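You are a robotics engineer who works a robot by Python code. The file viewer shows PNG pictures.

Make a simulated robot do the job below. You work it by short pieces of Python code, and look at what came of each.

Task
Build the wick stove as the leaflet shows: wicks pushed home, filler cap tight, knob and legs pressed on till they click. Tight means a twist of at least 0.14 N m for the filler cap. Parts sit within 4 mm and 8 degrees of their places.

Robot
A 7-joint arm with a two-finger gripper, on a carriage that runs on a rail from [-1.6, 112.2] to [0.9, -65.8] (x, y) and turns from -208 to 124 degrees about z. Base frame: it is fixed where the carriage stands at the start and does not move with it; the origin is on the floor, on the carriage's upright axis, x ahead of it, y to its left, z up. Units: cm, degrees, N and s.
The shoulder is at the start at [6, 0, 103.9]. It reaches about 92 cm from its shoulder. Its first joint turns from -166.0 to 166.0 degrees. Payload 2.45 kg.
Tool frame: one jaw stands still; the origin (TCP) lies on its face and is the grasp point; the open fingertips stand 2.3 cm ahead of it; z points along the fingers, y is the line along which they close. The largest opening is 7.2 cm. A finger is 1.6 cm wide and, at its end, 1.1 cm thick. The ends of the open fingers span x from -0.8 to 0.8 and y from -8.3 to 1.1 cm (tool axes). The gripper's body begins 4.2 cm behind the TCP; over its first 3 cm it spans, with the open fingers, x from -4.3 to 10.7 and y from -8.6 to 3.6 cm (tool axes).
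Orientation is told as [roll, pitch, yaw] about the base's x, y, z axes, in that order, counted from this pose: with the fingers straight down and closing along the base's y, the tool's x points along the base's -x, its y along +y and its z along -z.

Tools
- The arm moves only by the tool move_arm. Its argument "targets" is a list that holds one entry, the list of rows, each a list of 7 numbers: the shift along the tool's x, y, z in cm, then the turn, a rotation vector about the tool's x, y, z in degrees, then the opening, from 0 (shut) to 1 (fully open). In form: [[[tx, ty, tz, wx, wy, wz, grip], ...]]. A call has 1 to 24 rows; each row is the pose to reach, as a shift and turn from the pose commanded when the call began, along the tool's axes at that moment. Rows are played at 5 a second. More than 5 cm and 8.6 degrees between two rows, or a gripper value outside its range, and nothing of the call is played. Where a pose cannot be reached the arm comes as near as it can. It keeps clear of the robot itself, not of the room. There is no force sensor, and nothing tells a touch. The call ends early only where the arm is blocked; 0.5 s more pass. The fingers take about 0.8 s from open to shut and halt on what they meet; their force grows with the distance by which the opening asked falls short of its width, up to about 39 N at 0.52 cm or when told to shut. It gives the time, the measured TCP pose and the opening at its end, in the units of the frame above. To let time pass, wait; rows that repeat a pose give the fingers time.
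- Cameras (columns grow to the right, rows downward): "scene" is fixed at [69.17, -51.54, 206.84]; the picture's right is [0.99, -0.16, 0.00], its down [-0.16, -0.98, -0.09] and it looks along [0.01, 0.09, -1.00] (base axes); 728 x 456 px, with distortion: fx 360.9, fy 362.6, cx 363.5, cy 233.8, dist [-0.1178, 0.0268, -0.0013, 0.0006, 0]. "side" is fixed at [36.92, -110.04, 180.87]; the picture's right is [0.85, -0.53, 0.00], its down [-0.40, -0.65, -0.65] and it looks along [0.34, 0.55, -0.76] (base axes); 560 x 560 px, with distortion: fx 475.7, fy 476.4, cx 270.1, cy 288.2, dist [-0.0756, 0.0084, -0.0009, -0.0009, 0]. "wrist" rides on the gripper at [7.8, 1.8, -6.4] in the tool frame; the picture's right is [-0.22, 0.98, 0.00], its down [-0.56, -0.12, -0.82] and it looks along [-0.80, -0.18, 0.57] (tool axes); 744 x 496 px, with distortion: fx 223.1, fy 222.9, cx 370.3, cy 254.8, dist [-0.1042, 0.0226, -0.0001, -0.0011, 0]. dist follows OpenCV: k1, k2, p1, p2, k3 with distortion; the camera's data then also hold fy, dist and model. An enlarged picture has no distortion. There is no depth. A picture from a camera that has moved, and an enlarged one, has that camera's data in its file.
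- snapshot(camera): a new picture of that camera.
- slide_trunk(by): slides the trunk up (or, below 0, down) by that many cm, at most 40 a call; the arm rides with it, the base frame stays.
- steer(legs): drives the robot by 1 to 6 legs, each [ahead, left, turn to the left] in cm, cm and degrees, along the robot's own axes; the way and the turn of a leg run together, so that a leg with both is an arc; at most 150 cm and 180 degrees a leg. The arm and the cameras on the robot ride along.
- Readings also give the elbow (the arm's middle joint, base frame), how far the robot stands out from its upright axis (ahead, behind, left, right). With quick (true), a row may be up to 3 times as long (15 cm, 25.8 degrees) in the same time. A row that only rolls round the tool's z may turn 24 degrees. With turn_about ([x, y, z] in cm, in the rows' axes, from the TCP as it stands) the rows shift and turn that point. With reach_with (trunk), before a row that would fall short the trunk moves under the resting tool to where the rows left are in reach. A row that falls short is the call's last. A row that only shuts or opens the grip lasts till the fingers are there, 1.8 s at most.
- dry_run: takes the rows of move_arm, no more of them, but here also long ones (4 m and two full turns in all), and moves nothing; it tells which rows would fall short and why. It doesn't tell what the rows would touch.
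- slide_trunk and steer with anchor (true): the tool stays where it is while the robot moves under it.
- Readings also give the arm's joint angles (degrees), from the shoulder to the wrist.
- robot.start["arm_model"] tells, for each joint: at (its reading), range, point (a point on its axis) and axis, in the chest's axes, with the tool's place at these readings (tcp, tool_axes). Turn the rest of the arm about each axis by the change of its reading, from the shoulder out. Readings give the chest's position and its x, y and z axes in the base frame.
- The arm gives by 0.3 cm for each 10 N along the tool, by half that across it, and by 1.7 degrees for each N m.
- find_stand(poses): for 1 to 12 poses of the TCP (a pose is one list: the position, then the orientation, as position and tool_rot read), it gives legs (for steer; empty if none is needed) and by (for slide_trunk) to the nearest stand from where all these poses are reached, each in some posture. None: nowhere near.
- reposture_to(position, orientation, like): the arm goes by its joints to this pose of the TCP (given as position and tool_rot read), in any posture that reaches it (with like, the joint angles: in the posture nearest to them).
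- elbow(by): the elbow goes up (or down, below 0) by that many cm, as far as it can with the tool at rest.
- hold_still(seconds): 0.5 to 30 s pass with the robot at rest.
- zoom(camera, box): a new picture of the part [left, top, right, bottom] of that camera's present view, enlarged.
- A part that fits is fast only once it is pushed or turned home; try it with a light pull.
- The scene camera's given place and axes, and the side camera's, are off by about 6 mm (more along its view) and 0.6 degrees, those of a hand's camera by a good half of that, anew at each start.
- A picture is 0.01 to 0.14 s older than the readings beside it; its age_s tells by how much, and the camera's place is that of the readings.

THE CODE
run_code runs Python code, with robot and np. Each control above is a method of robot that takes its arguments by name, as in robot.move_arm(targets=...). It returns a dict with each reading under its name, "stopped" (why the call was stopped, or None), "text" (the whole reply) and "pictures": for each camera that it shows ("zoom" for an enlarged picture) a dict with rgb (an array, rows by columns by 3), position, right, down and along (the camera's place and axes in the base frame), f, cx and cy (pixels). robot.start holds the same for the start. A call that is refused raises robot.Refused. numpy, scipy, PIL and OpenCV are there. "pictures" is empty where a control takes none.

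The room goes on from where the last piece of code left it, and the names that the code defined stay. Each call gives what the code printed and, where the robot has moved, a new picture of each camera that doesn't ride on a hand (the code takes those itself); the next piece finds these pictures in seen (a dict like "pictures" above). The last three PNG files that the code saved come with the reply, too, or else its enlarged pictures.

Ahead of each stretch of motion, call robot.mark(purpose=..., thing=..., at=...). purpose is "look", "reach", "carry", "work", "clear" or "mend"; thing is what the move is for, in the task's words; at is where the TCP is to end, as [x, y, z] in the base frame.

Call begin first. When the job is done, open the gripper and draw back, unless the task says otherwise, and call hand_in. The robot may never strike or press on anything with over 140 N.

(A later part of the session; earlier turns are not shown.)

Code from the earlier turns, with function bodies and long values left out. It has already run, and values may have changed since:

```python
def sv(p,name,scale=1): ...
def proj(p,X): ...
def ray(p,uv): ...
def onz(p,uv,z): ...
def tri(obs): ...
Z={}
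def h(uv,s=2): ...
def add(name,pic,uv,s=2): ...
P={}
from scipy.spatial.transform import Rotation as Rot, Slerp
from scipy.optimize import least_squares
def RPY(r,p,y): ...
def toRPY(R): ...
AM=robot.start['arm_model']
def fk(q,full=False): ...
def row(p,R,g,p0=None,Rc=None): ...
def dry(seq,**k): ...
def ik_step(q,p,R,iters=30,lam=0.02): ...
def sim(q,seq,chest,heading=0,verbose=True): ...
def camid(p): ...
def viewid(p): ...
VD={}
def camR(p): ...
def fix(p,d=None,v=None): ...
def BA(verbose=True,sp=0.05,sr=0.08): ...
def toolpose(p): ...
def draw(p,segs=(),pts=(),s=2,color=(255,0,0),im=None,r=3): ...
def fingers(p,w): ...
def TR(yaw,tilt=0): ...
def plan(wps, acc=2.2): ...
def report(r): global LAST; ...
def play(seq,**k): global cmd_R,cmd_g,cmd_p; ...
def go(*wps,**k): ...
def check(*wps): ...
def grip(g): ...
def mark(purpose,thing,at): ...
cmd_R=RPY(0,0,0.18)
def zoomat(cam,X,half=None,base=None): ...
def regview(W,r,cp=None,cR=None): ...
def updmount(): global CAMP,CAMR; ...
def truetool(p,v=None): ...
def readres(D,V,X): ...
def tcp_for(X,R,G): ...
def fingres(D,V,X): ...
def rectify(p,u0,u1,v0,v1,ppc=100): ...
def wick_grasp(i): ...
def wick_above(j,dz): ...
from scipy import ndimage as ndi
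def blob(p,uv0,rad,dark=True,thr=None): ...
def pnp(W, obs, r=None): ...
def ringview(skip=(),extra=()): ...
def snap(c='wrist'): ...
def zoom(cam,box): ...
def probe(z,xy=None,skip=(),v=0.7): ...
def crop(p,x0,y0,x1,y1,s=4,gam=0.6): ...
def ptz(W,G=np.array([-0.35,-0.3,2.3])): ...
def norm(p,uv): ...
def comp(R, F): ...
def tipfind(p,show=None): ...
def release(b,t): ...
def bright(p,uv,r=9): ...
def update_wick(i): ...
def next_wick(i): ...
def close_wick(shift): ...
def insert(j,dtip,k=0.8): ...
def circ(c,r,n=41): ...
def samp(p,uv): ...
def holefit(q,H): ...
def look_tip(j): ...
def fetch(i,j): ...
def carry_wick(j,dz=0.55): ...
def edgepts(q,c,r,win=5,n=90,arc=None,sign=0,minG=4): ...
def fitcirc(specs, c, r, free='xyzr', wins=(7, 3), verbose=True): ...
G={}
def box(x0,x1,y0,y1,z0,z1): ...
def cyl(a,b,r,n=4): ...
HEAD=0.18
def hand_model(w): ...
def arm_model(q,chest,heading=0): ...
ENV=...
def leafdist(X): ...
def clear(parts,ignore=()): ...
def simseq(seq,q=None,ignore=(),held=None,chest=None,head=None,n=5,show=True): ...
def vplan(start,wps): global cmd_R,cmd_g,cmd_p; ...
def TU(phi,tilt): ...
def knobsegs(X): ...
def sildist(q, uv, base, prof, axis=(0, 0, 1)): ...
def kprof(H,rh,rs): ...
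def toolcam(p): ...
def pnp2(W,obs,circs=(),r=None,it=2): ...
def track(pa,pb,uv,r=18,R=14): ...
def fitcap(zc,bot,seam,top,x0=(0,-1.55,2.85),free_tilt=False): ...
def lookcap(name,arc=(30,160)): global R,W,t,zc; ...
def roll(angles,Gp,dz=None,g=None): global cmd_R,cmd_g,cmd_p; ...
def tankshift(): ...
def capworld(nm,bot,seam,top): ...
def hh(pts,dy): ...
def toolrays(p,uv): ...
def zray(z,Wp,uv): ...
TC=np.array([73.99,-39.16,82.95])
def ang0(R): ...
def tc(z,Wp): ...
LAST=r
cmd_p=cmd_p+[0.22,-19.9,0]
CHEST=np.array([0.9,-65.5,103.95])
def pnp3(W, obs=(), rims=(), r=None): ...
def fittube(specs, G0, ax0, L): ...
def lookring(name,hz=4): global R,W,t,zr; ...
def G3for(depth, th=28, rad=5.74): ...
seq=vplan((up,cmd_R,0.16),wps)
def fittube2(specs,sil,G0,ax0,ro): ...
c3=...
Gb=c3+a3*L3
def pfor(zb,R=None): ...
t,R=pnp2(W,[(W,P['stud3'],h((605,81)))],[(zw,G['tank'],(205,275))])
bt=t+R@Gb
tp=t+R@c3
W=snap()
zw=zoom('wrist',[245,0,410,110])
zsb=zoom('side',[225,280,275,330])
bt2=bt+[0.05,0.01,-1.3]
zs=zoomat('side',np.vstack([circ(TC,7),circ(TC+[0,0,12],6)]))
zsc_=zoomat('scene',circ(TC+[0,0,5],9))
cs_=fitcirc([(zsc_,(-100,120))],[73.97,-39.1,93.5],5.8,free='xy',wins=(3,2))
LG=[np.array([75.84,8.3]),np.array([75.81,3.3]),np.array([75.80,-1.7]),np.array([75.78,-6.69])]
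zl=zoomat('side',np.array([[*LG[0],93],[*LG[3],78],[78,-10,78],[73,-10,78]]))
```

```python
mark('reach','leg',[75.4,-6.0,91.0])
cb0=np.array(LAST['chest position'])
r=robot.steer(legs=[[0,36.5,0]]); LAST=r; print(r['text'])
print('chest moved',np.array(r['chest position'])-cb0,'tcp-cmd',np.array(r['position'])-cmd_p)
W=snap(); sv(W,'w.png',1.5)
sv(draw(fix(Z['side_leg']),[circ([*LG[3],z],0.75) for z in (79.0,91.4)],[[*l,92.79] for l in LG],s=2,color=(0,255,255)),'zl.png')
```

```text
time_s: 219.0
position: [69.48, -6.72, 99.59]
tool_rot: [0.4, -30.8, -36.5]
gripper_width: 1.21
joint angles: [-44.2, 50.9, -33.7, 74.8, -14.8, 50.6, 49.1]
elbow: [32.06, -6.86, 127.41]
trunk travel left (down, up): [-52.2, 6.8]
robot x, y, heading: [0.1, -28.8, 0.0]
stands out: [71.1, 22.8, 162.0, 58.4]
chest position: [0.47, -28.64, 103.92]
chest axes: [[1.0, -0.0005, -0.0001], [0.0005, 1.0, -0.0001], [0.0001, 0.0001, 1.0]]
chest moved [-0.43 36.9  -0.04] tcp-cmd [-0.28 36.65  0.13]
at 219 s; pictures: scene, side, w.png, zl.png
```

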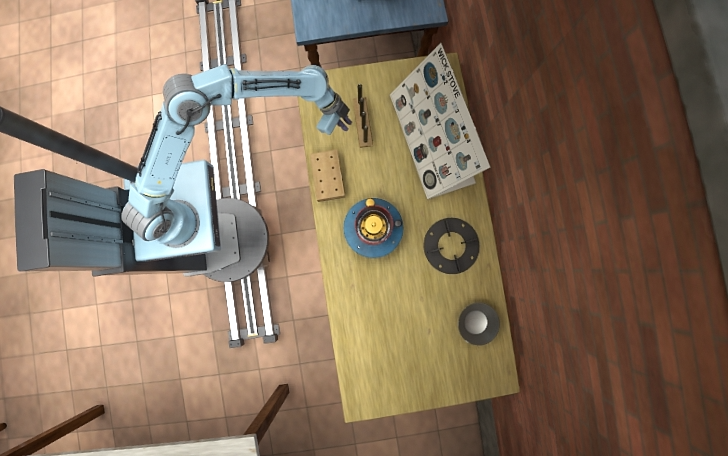

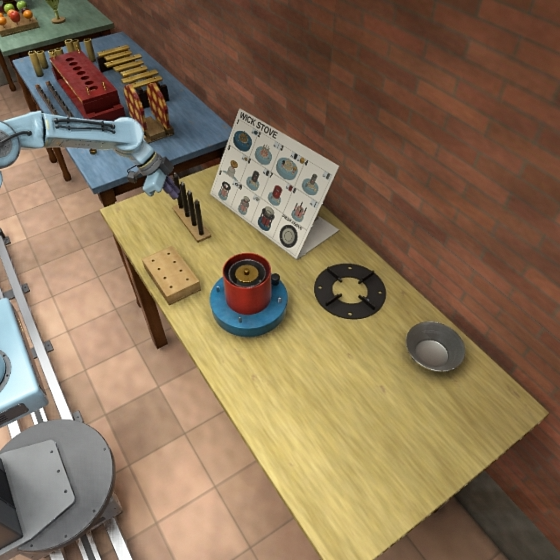

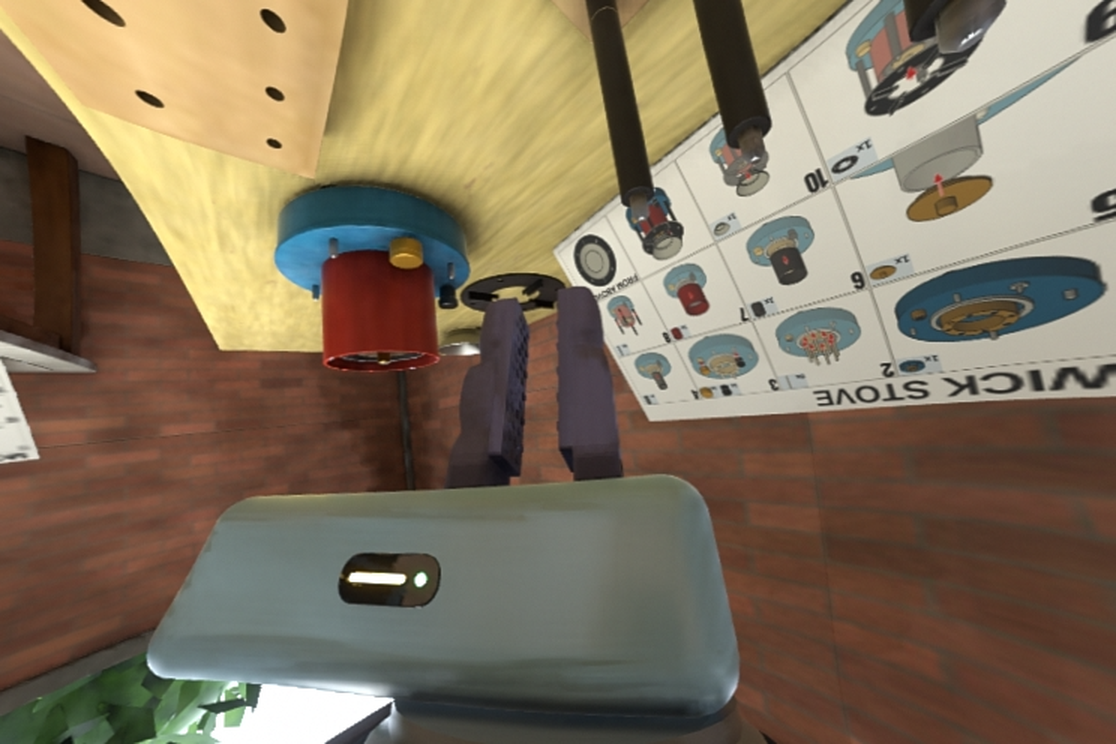

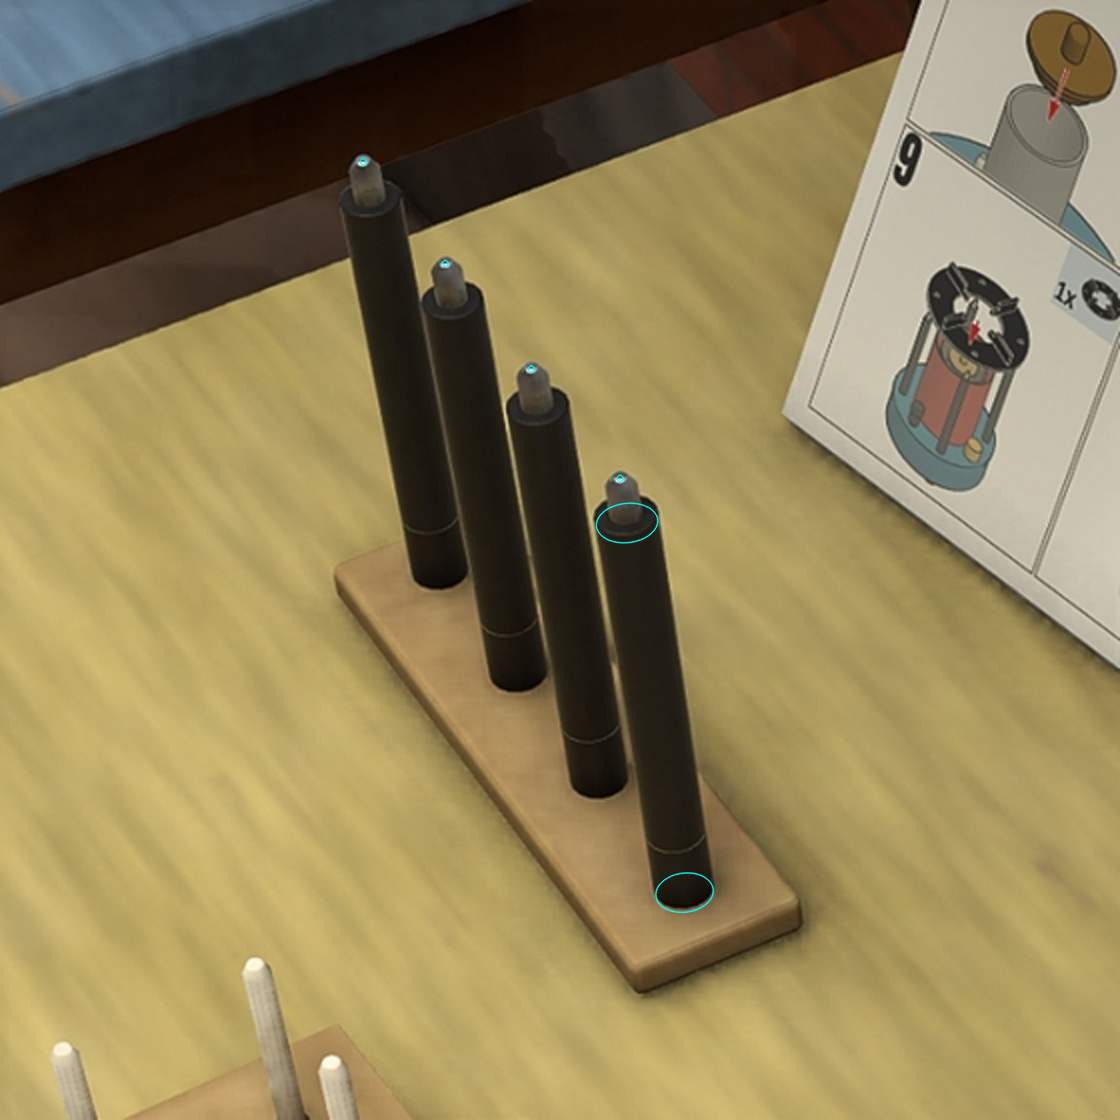

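```python
def after_steer(cb0,head0):
    global cmd_p,cmd_R,CHEST,HEAD
    c=np.array(LAST['chest position']); ax=LAST['chest axes'][0]; hd=np.degrees(np.arctan2(ax[1],ax[0])); Rz=Rot.from_euler('z',hd-head0,degrees=True).as_matrix()
    d=Rz@(cmd_p-cb0); cmd_p=np.array([c[0]+d[0],c[1]+d[1],cmd_p[2]]); cmd_R=Rz@cmd_R; CHEST=np.array([c[0],c[1],CHEST[2]]); HEAD=hd
    print('cmd',cmd_p,'err',np.array(LAST['position'])-cmd_p,'head',hd)
after_steer(np.array([0.9,-65.52,103.95]),0.178)
Z['w42W']=W
zl=zoom('wrist',[350,0,590,160]); Z['w42l']=zl
zs=zoomat('side',np.array([[*LG[0],93],[*LG[3],78],[78,-10,78],[73,-10,78]])); Z['s42l']=zs
sv(draw(fix(zl),[circ([*LG[i],z],0.77) for z in (81.1,91.6) for i in (2,3)],[[*l,92.79] for l in LG[2:]],s=2,color=(0,255,255)),'zl.png')
sv(draw(fix(zs),[circ([*LG[i],z],0.77) for z in (79.1,81.1,91.6) for i in (1,3)],[[*l,92.79] for l in LG],s=2,color=(0,255,255)),'zs.png')
zf=zoom('wrist',[375,95,545,208]); sv(np.ascontiguousarray(np.rot90(zf['rgb'],2)),'zf.png',2)
```

```text
cmd [69.41 -6.74 99.46] err [0.07 0.02 0.13] head -0.028647887369217372
at 219 s; pictures: zl.png, zs.png, zf.png
```

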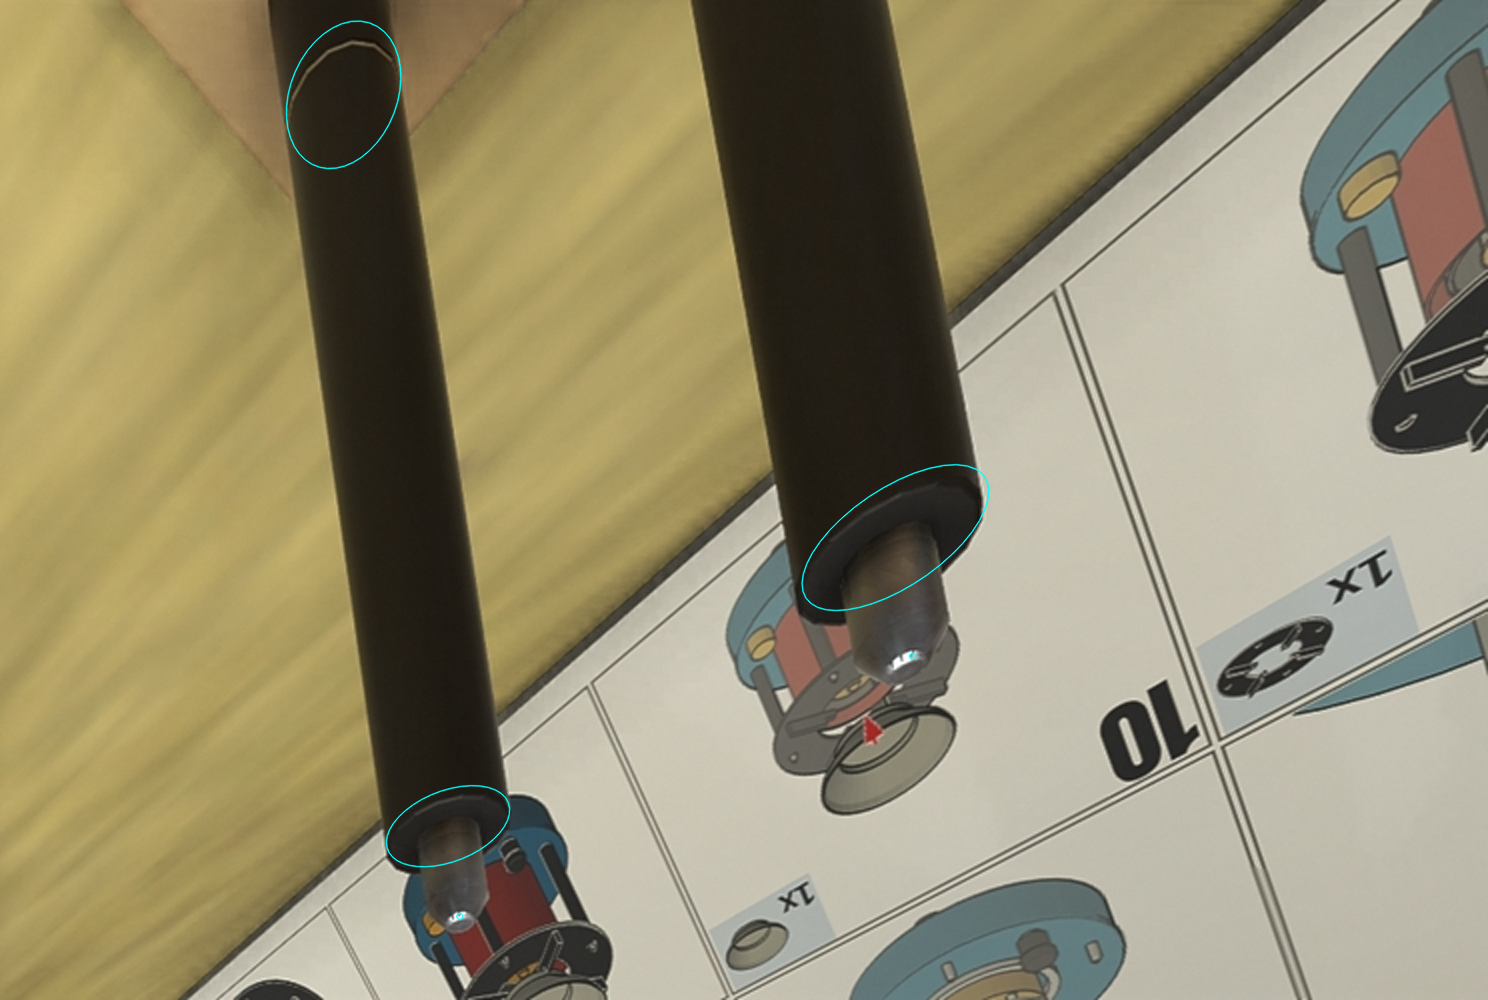

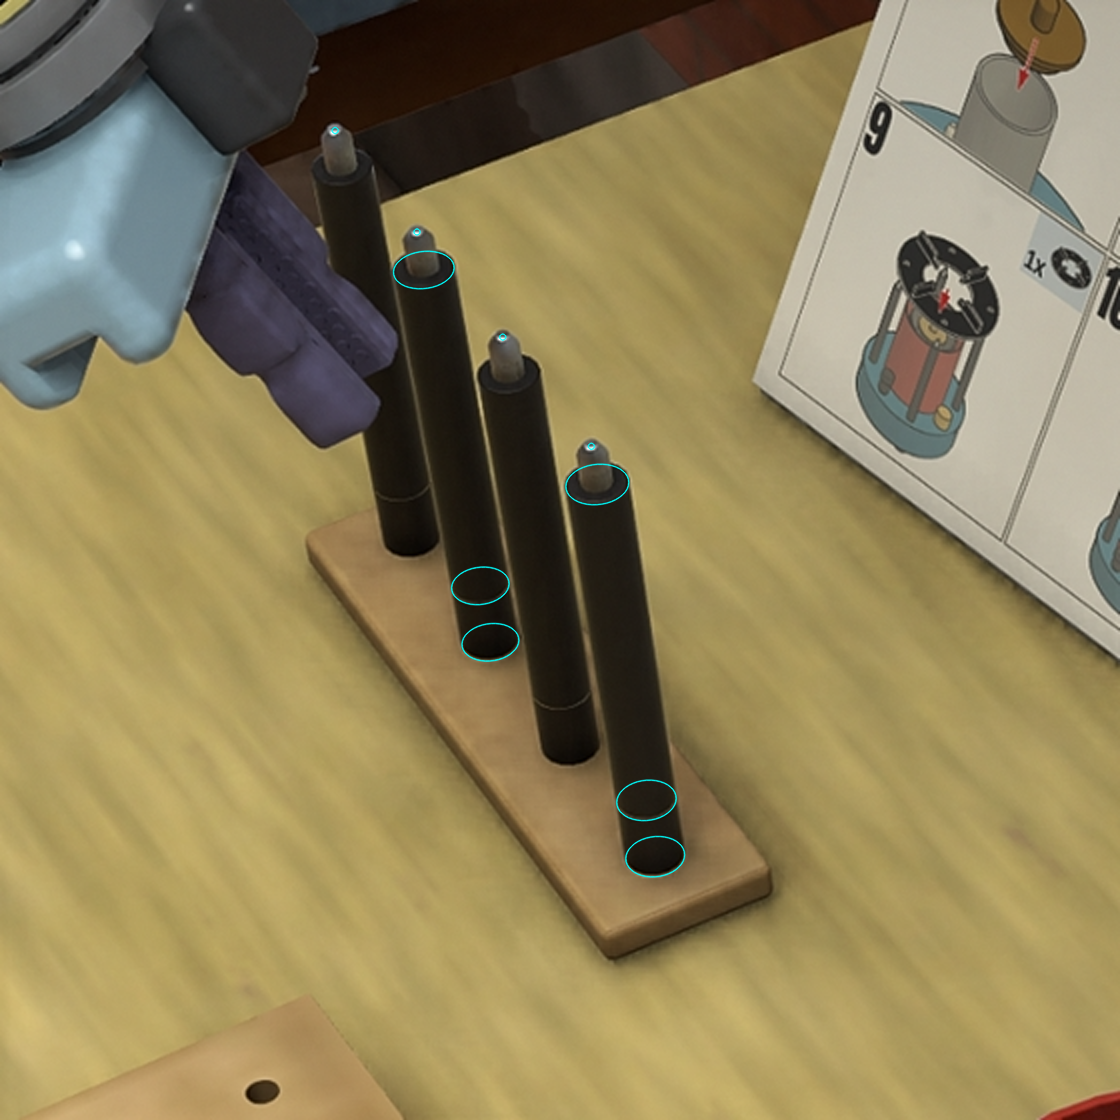

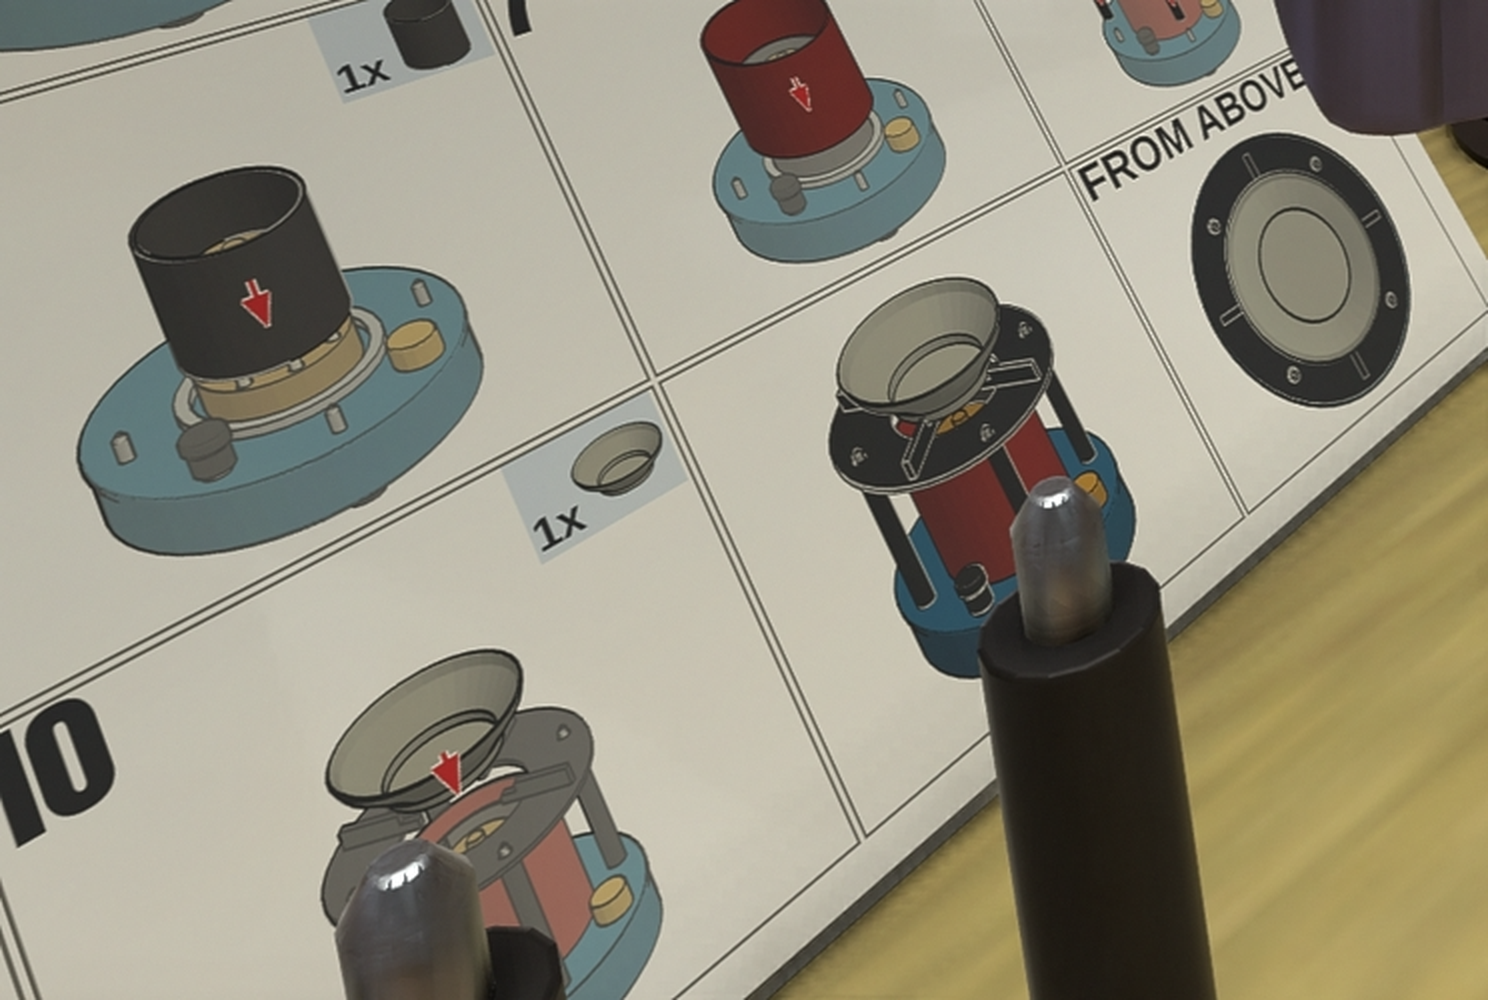

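```python
for i in range(4): ENV['leg%d'%i]=(LG[i][0],LG[i][1],0.77,78.02,92.8)
ENV['stand']=(75.8,0.8,9.8,78.02,79.15); ENV.pop('tube1',None); ENV.pop('wicks',None)
LZ0,LZ1,LZ2=79.17,91.67,92.8; LR=0.76
PC=np.array([0,-LR,0.8]); ELL=11.0
def legpick(i,R,gap=0.35): return tcp_for([*LG[i],LZ0+ELL],R,PC+[0,-gap,0])
RL=TU(-14,22); pg=legpick(3,RL)-[0.05,0.05,0.12]
wps=[dict(p=pg-RL[:,2]*1.5+[0,0,3.6],R=RL,g=0.37,v=3.5,b=1.8),dict(p=pg,v=1.8)]
simseq(plan(wps),n=6); print(pg)
mark('reach','leg',pg)
go(*wps)
W=snap(); sv(W,'w.png',1.5); Z['w43W']=W
zl=zoom('wrist',[200,30,560,270]); Z['w43']=zl
sv(draw(fix(zl),[circ([*LG[i],z],0.77) for z in (LZ0,LZ0+2,LZ1) for i in (2,3)],[[*l,LZ2] for l in LG[2:]],s=2,color=(0,255,255)),'zl.png')
```

```text
rows 8 ikerr 0.00 q_end [-28.  62. -16.  59. -12.  49.  23.] q4min 59 q7 22..45 | fixed/leg3 0.3@6, moving/leg3 0.8@6, fixed/leg2 1.5@6, body/leg2 1.9@7, body/leg3 2.7@7, motor/leg3 3.2@7
[75.71 -5.59 90.79]
t=221.7 cmd=[75.71 -5.59 90.79] err=[-0.04  0.26  0.21] rot_err=[ 0.54 -0.14 -0.18] w=2.72 q=[-28.  61. -16.  59. -11.  49.  23.] stop=None
at 222 s; pictures: scene, side, w.png, zl.png
```

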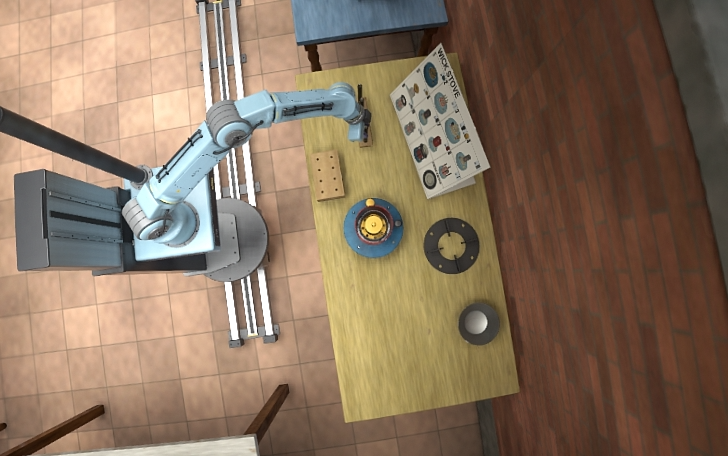

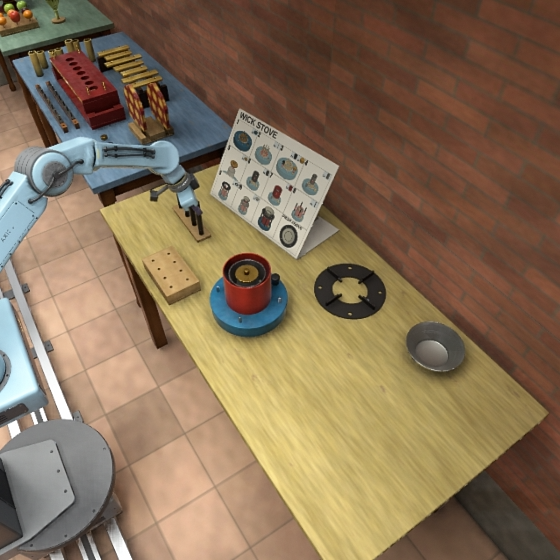

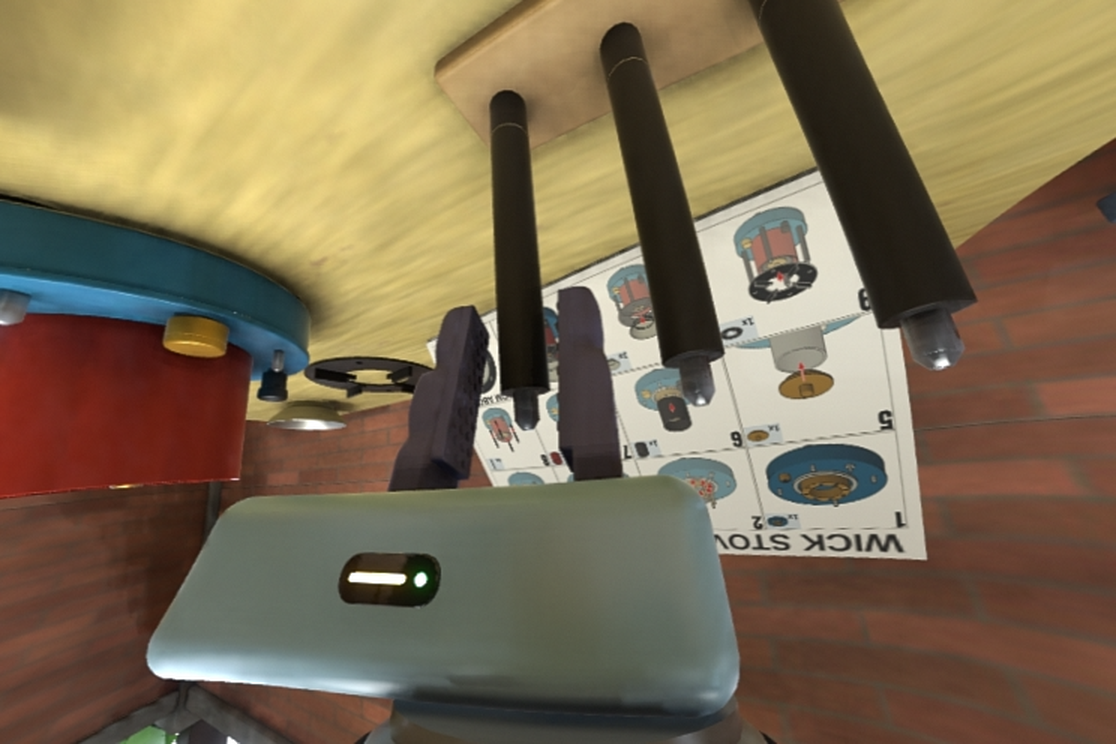

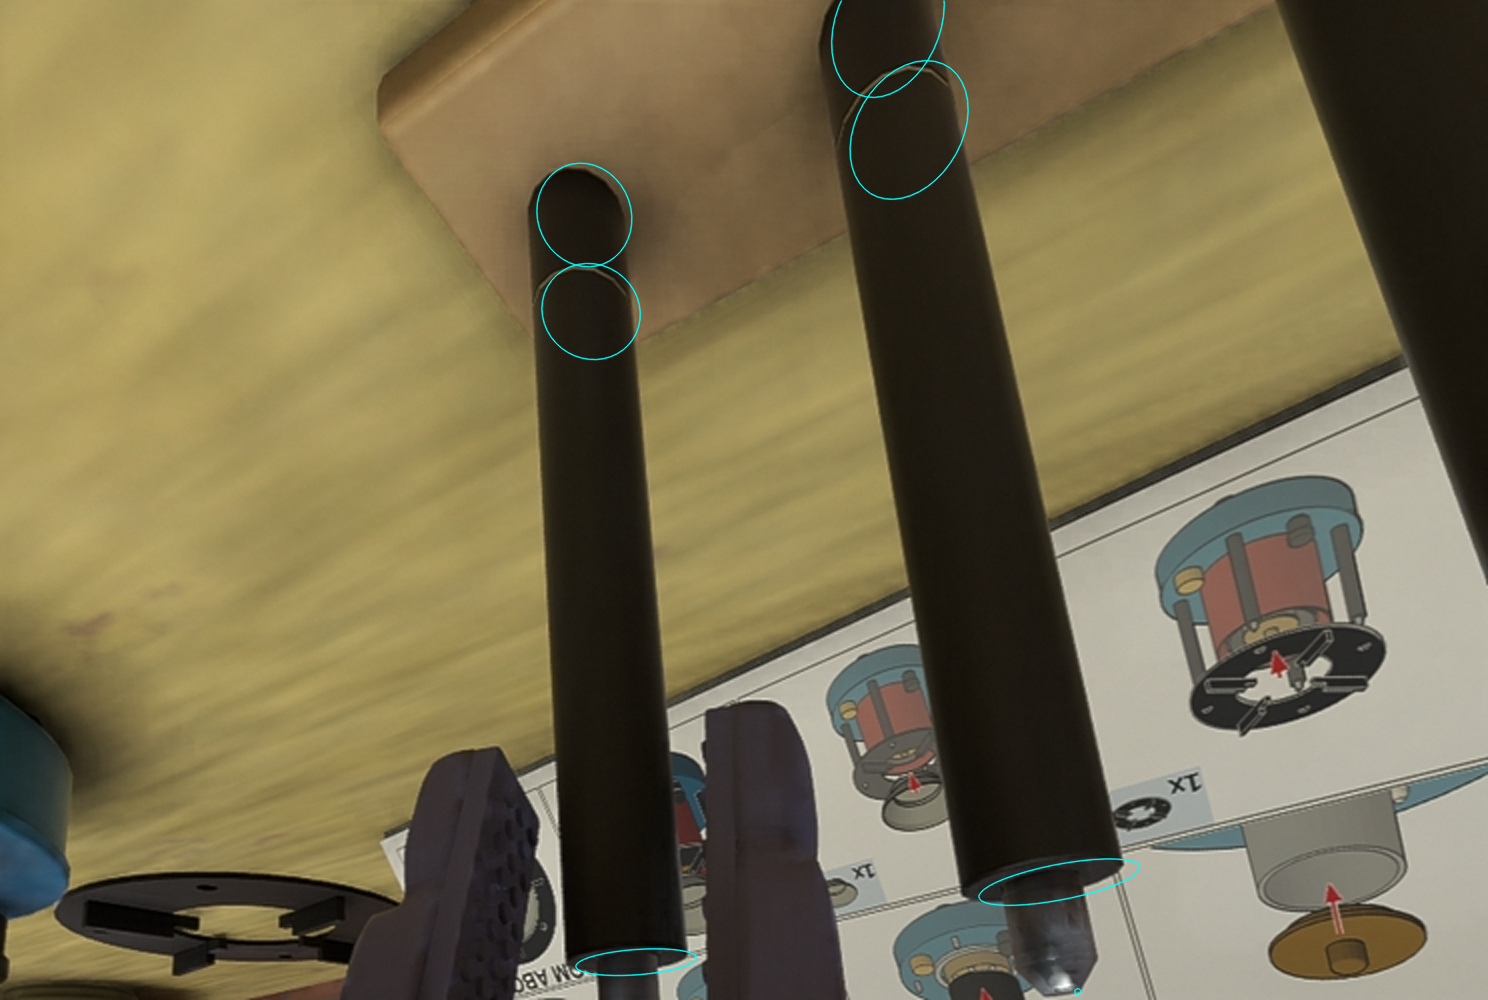

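```python
def legedges(q,base,ax,hs,win=10,r=LR):
    base=np.array(base,float); ax=np.array(ax,float); out=[]; H,Wd=q['rgb'].shape[:2]
    for hh_ in hs:
        X=base+ax*hh_; v=X-q['position']; n=np.cross(ax,v); n/=np.linalg.norm(n)
        c=proj(q,X)[0]; ta=proj(q,X+0.05*ax)[0]-c; ta/=np.linalg.norm(ta)
        for sg in (1,-1):
            u=proj(q,X+sg*r*n)[0]; m=np.array([ta[1],-ta[0]]); m*=np.sign(m@(u-c))
            s=np.arange(-win,win+.01,0.25); pp=u+s[:,None]*m
            if pp.min()<3 or pp[:,0].max()>Wd-4 or pp[:,1].max()>H-4: continue
            val=np.mean([samp(q,pp+k*ta).sum(1) for k in (-2,0,2)],0); g=np.gradient(ndi.gaussian_filter1d(val,2))*4
            k=np.argmax(g[3:-3])+3
            if g[k]>12: out.append(u+s[k]*m)
    return np.array(out)
def axdist(q,uv,base,ax):
    d=ray(q,uv); n=np.cross(d,ax); n/=np.linalg.norm(n,axis=1,keepdims=True); return abs(n@(np.array(base)-q['position']))
def endpts(q,base,ax,r=LR,win=7,n=9,span=50):
    # points on the near side of the leg's lower rim (dark inside, lighter outside)
    base=np.array(base,float); ax=np.array(ax,float); v=q['position']-base; e1=v-ax*(v@ax); e1/=np.linalg.norm(e1); e2=np.cross(ax,e1); out=[]
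    for a in np.radians(np.linspace(-span,span,n)):
        d=np.cos(a)*e1+np.sin(a)*e2; u=proj(q,base+r*d)[0]; m=proj(q,base+(r+0.02)*d-0.02*ax)[0]-u; m/=np.linalg.norm(m)
        s=np.arange(-win,win+.01,0.25); pp=u+s[:,None]*m
        if pp.min()<2 or pp[:,0].max()>q['rgb'].shape[1]-3 or pp[:,1].max()>q['rgb'].shape[0]-3: continue
        g=np.gradient(ndi.gaussian_filter1d(samp(q,pp).sum(1),2))*4; k=np.argmax(g[3:-3])+3
        if g[k]>8: out.append(u+s[k]*m)
    return np.array(out)
def rimres(q,uv,c,ax,r):
    d=ray(q,uv); tt=((np.array(c)-q['position'])@ax)/(d@ax); X=q['position']+d*tt[:,None]-c; n=X/np.linalg.norm(X,axis=1,keepdims=True)
    return (np.linalg.norm(X,axis=1)-r)*abs(d@ax)/np.sqrt((d@ax)**2+np.sum(d*n,1)**2)
UP=np.array([0,0,1.0])
def pnplegs(W,zl,idx,tops=()):
    rp=np.array(LAST['position']); rR=RPY(*LAST['tool_rot']); v=np.zeros(6); VD[viewid(W)]=v
    for win in (12,4):
        q=fix(zl); E=[(i,legedges(q,[*LG[i],LZ0],UP,np.linspace(0.5,8.5,12),win)) for i in idx]; B=[(i,endpts(q,[*LG[i],LZ0],UP,win=min(win,7))) for i in idx]
        def f(v):
            out=[v/[.1,.1,.1,.12,.12,.12]]; t,R=truetool(W,v); out+=[(t-rp)/0.1,np.degrees(Rot.from_matrix(R@rR.T).as_rotvec())/0.12]; q=fix(zl,None,v)
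            for i,e in E:
                if len(e): out.append((axdist(q,e,[*LG[i],LZ0],UP)-LR)/0.05)
            for i,e in B:
                if len(e): out.append(rimres(q,e,np.array([*LG[i],LZ0]),UP,LR)/0.06)
            for i,e in tops: out.append(rimres(q,e,np.array([*LG[i],LZ1]),UP,LR)/0.03)
            return np.concatenate(out)
        s=least_squares(f,v,loss='soft_l1',f_scale=1.0); v=s.x; VD[viewid(W)]=v
    t,R=truetool(W); print('pnp rms=%.2f'%np.sqrt(np.mean(s.fun[12:]**2)),'true-cmd',t-cmd_p,'rot',np.degrees(Rot.from_matrix(R@cmd_R.T).as_rotvec()))
    return t,R
t,R=pnplegs(W,zl,(2,3),[(3,h([(590,951),(625,947),(660,948)])),(2,h([(1000,870),(1050,860),(1100,857)]))])
print('leg grip point in tool',R.T@(np.array([*LG[3],LZ0+ELL])-t),'axis',R.T@UP)
sv(draw(fix(zl),[circ([*LG[i],z],0.77) for z in (LZ0,LZ0+2,LZ1) for i in (2,3)],[[*l,LZ2] for l in LG[2:]],s=2,color=(0,255,255)),'zl.png')
```

```text
pnp rms=0.41 true-cmd [-0.16  0.32  0.22] rot [ 0.53 -0.1  -0.17]
leg grip point in tool [-0.22 -1.33  0.98] axis [-0.37  0.01 -0.93]
at 222 s; pictures: zl.png
```

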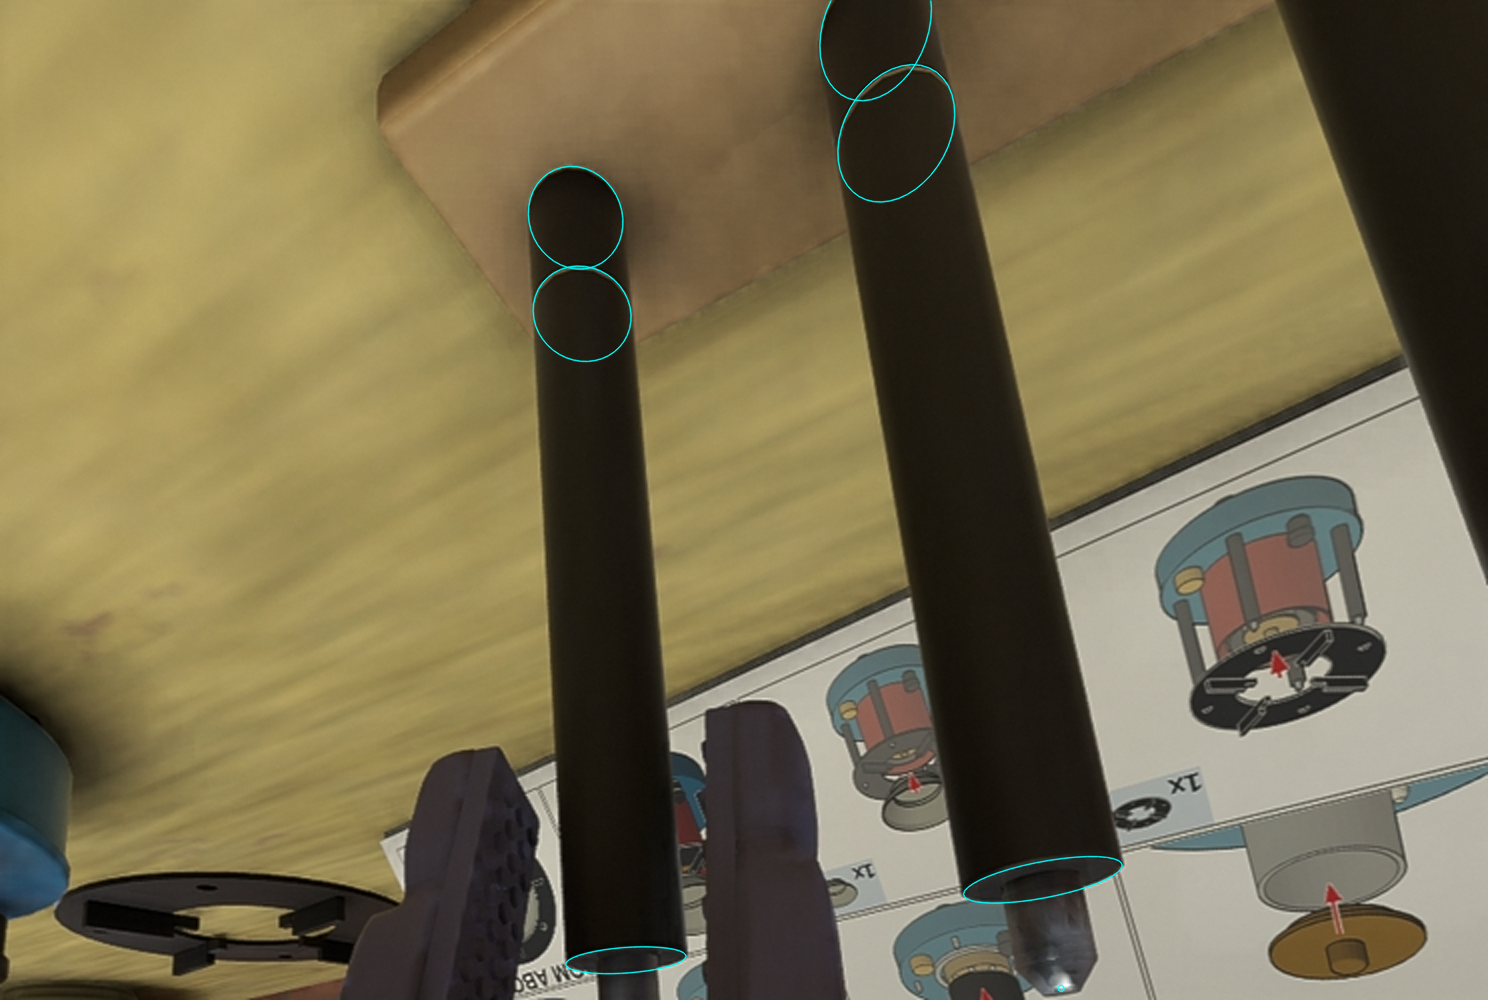

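```python
def legpose(Xb,R,Gb=None): return tcp_for(Xb,R,GB if Gb is None else Gb)
def nomGB(th): return PC+ELL*np.array([np.sin(np.radians(th)),0,np.cos(np.radians(th))])
cur=R.T@(np.array([*LG[3],LZ0+ELL])-t); AX=R.T@UP
pg=cmd_p+cmd_R@(cur-PC-[0,-0.02,0])
GB=nomGB(22); S2=P['stud2']; RP=TU(-25,22); offs=np.array([0.05,0.05,0.15])
held=np.vstack(cyl(GB,GB-nomGB(22)/np.linalg.norm(nomGB(22))*0+(PC-GB)/ELL*13.6,0.77,8))
wps=[dict(p=pg+[0,0,2.6],v=1.6,b=0.3),dict(p=pg+[1.0,-2.5,7.0],v=3.5,b=3),dict(p=legpose([82.6,-31,88.0],TU(-20,22)),R=TU(-20,22),v=4.2,b=4),dict(p=legpose([83.2,-40.5,87.8],RP),R=RP,v=3.2,b=2.5),dict(p=legpose(S2+[0,0,2.2],RP)-offs,v=2.5,b=1.0),dict(p=legpose(S2+[0,0,0.55],RP)-offs,v=1.0)]
seq=vplan((pg,cmd_R,0.0),wps); simseq(seq,ignore=('leg3','stand'),held=held,n=8); check(dict(p=pg),*wps)
```

```text
Traceback (most recent call last):
  File "code131", line 8, in <module>
    seq=vplan((pg,cmd_R,0.0),wps); simseq(seq,ignore=('leg3','stand'),held=held,n=8); check(dict(p=pg),*wps)
                                   ~~~~~~^^^^^^^^^^^^^^^^^^^^^^^^^^^^^^^^^^^^^^^^^^^
  File "code57", line 43, in simseq
    q,e=ik_step(q,Rh.T@(np.array(p)-chest),Rh.T@R); emax=max(emax,e); qs.append(q)
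        ~~~~~~~^^^^^^^^^^^^^^^^^^^^^^^^^^^^^^^^^^^
  File "code12", line 5, in ik_step
    pc,Rc,pts,axs=fk(q,True)
                  ~~^^^^^^^^
  File "code10", line 13, in fk
    pts.append(R@PT[i]+t); axs.append(R@AX[i])
                                      ~^~~~~~
ValueError: matmul: Input operand 1 does not have enough dimensions (has 0, gufunc core with signature (n?,k),(k,m?)->(n?,m?) requires 1)
at 222 s; pictures: none, as the robot has not moved
```

```python
AX=np.array(AM['axis']); AX/=np.linalg.norm(AX,axis=1,keepdims=True)
print(fk(np.array(LAST['joint angles']))[0]+CHEST,LAST['position'])
held=np.vstack(cyl(GB,GB+(PC-GB)/ELL*13.6,0.77,8))
seq=vplan((pg,cmd_R,0.0),wps); simseq(seq,ignore=('leg3','stand'),held=held,n=8); check(dict(p=pg),*wps)
```

```text
[75.67 -5.37 91.07] [75.67, -5.33, 91.0]
 rows 16 ikerr 0.00 q_end [  6.  60. -12.  51.  -9.  57.  -4.] q4min 37 q7 -4..22 | held/stud2 0.5@15, held/tube3 1.6@13, held/knob 1.7@11, fixed/tube3 2.1@15, fixed/leg2 2.1@0, held/tank 2.2@15, moving/tube3 2.3@15, held/table 2.5@0
17 rows; every row is in reach
at 222 s; pictures: scene, side
```

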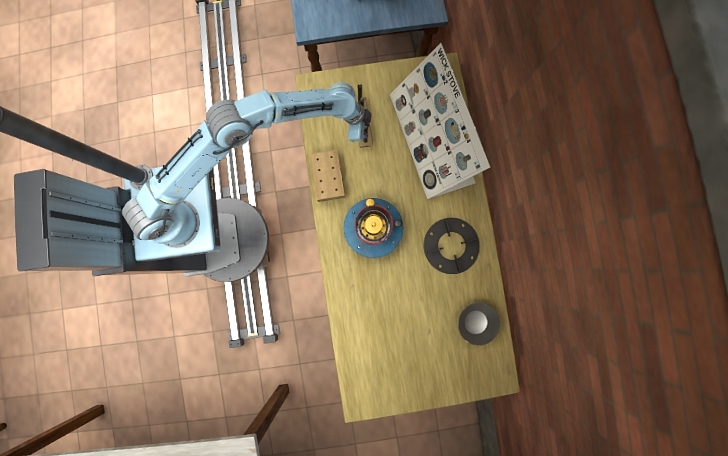

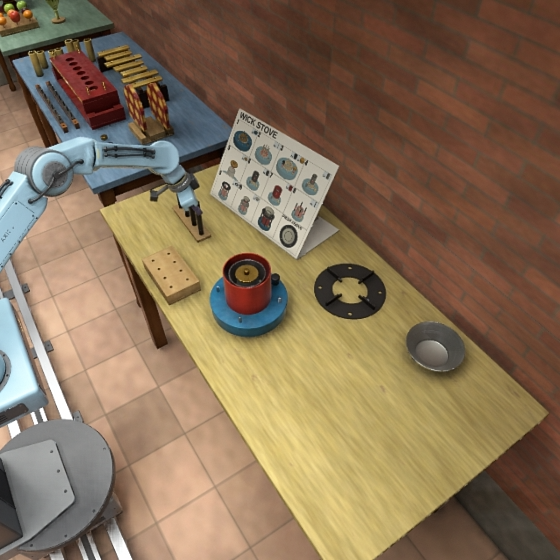

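```python
play([(pg,cmd_R,0.3),(pg,cmd_R,0.0),(pg,cmd_R,0.0)])
W=snap(); zl=zoom('wrist',[200,30,560,270]); Z['w44']=zl; Z['w44W']=W
t,R=pnplegs(W,zl,(2,3)); GB0=R.T@(np.array([*LG[3],LZ0])-t); LA0=R.T@UP; print('leg foot in tool',GB0,'axis',LA0,'nominal',GB)
mark('carry','leg',legpose([S2[0],S2[1],83.0],RP))
go(*wps)
W=snap(); sv(W,'w.png',1.5); zl2=zoom('wrist',[200,30,560,270]); Z['w45']=zl2; Z['w45W']=W
ov=np.dstack([zl['rgb'][:,:,0],zl2['rgb'][:,:,0],zl2['rgb'][:,:,0]]); sv(ov,'ov.png',2)
zs=zoomat('side',circ(S2,1)); Z['s45']=zs; sv(zs,'zs.png',2)
```

```text
t=222.6 cmd=[75.84 -6.19 90.7 ] err=[-0.01  0.31  0.4 ] rot_err=[ 0.45 -0.11 -0.11] w=1.47 q=[-28.  61. -16.  59. -11.  49.  23.] stop=None
pnp rms=0.59 true-cmd [-0.19  0.33  0.44] rot [ 0.41 -0.05 -0.16]
leg foot in tool [ 4.17 -0.86 11.22] axis [-0.37  0.01 -0.93] nominal [ 4.12 -0.76 11.  ]
t=226.2 cmd=[ 80.01 -44.38  96.87] err=[-0.09  0.3  -0.01] rot_err=[ 0.38 -0.07 -0.05] w=1.47 q=[  6.  60. -11.  51.  -9.  56.  -3.] stop=None
at 226 s; pictures: scene, side, w.png, ov.png, zs.png
```

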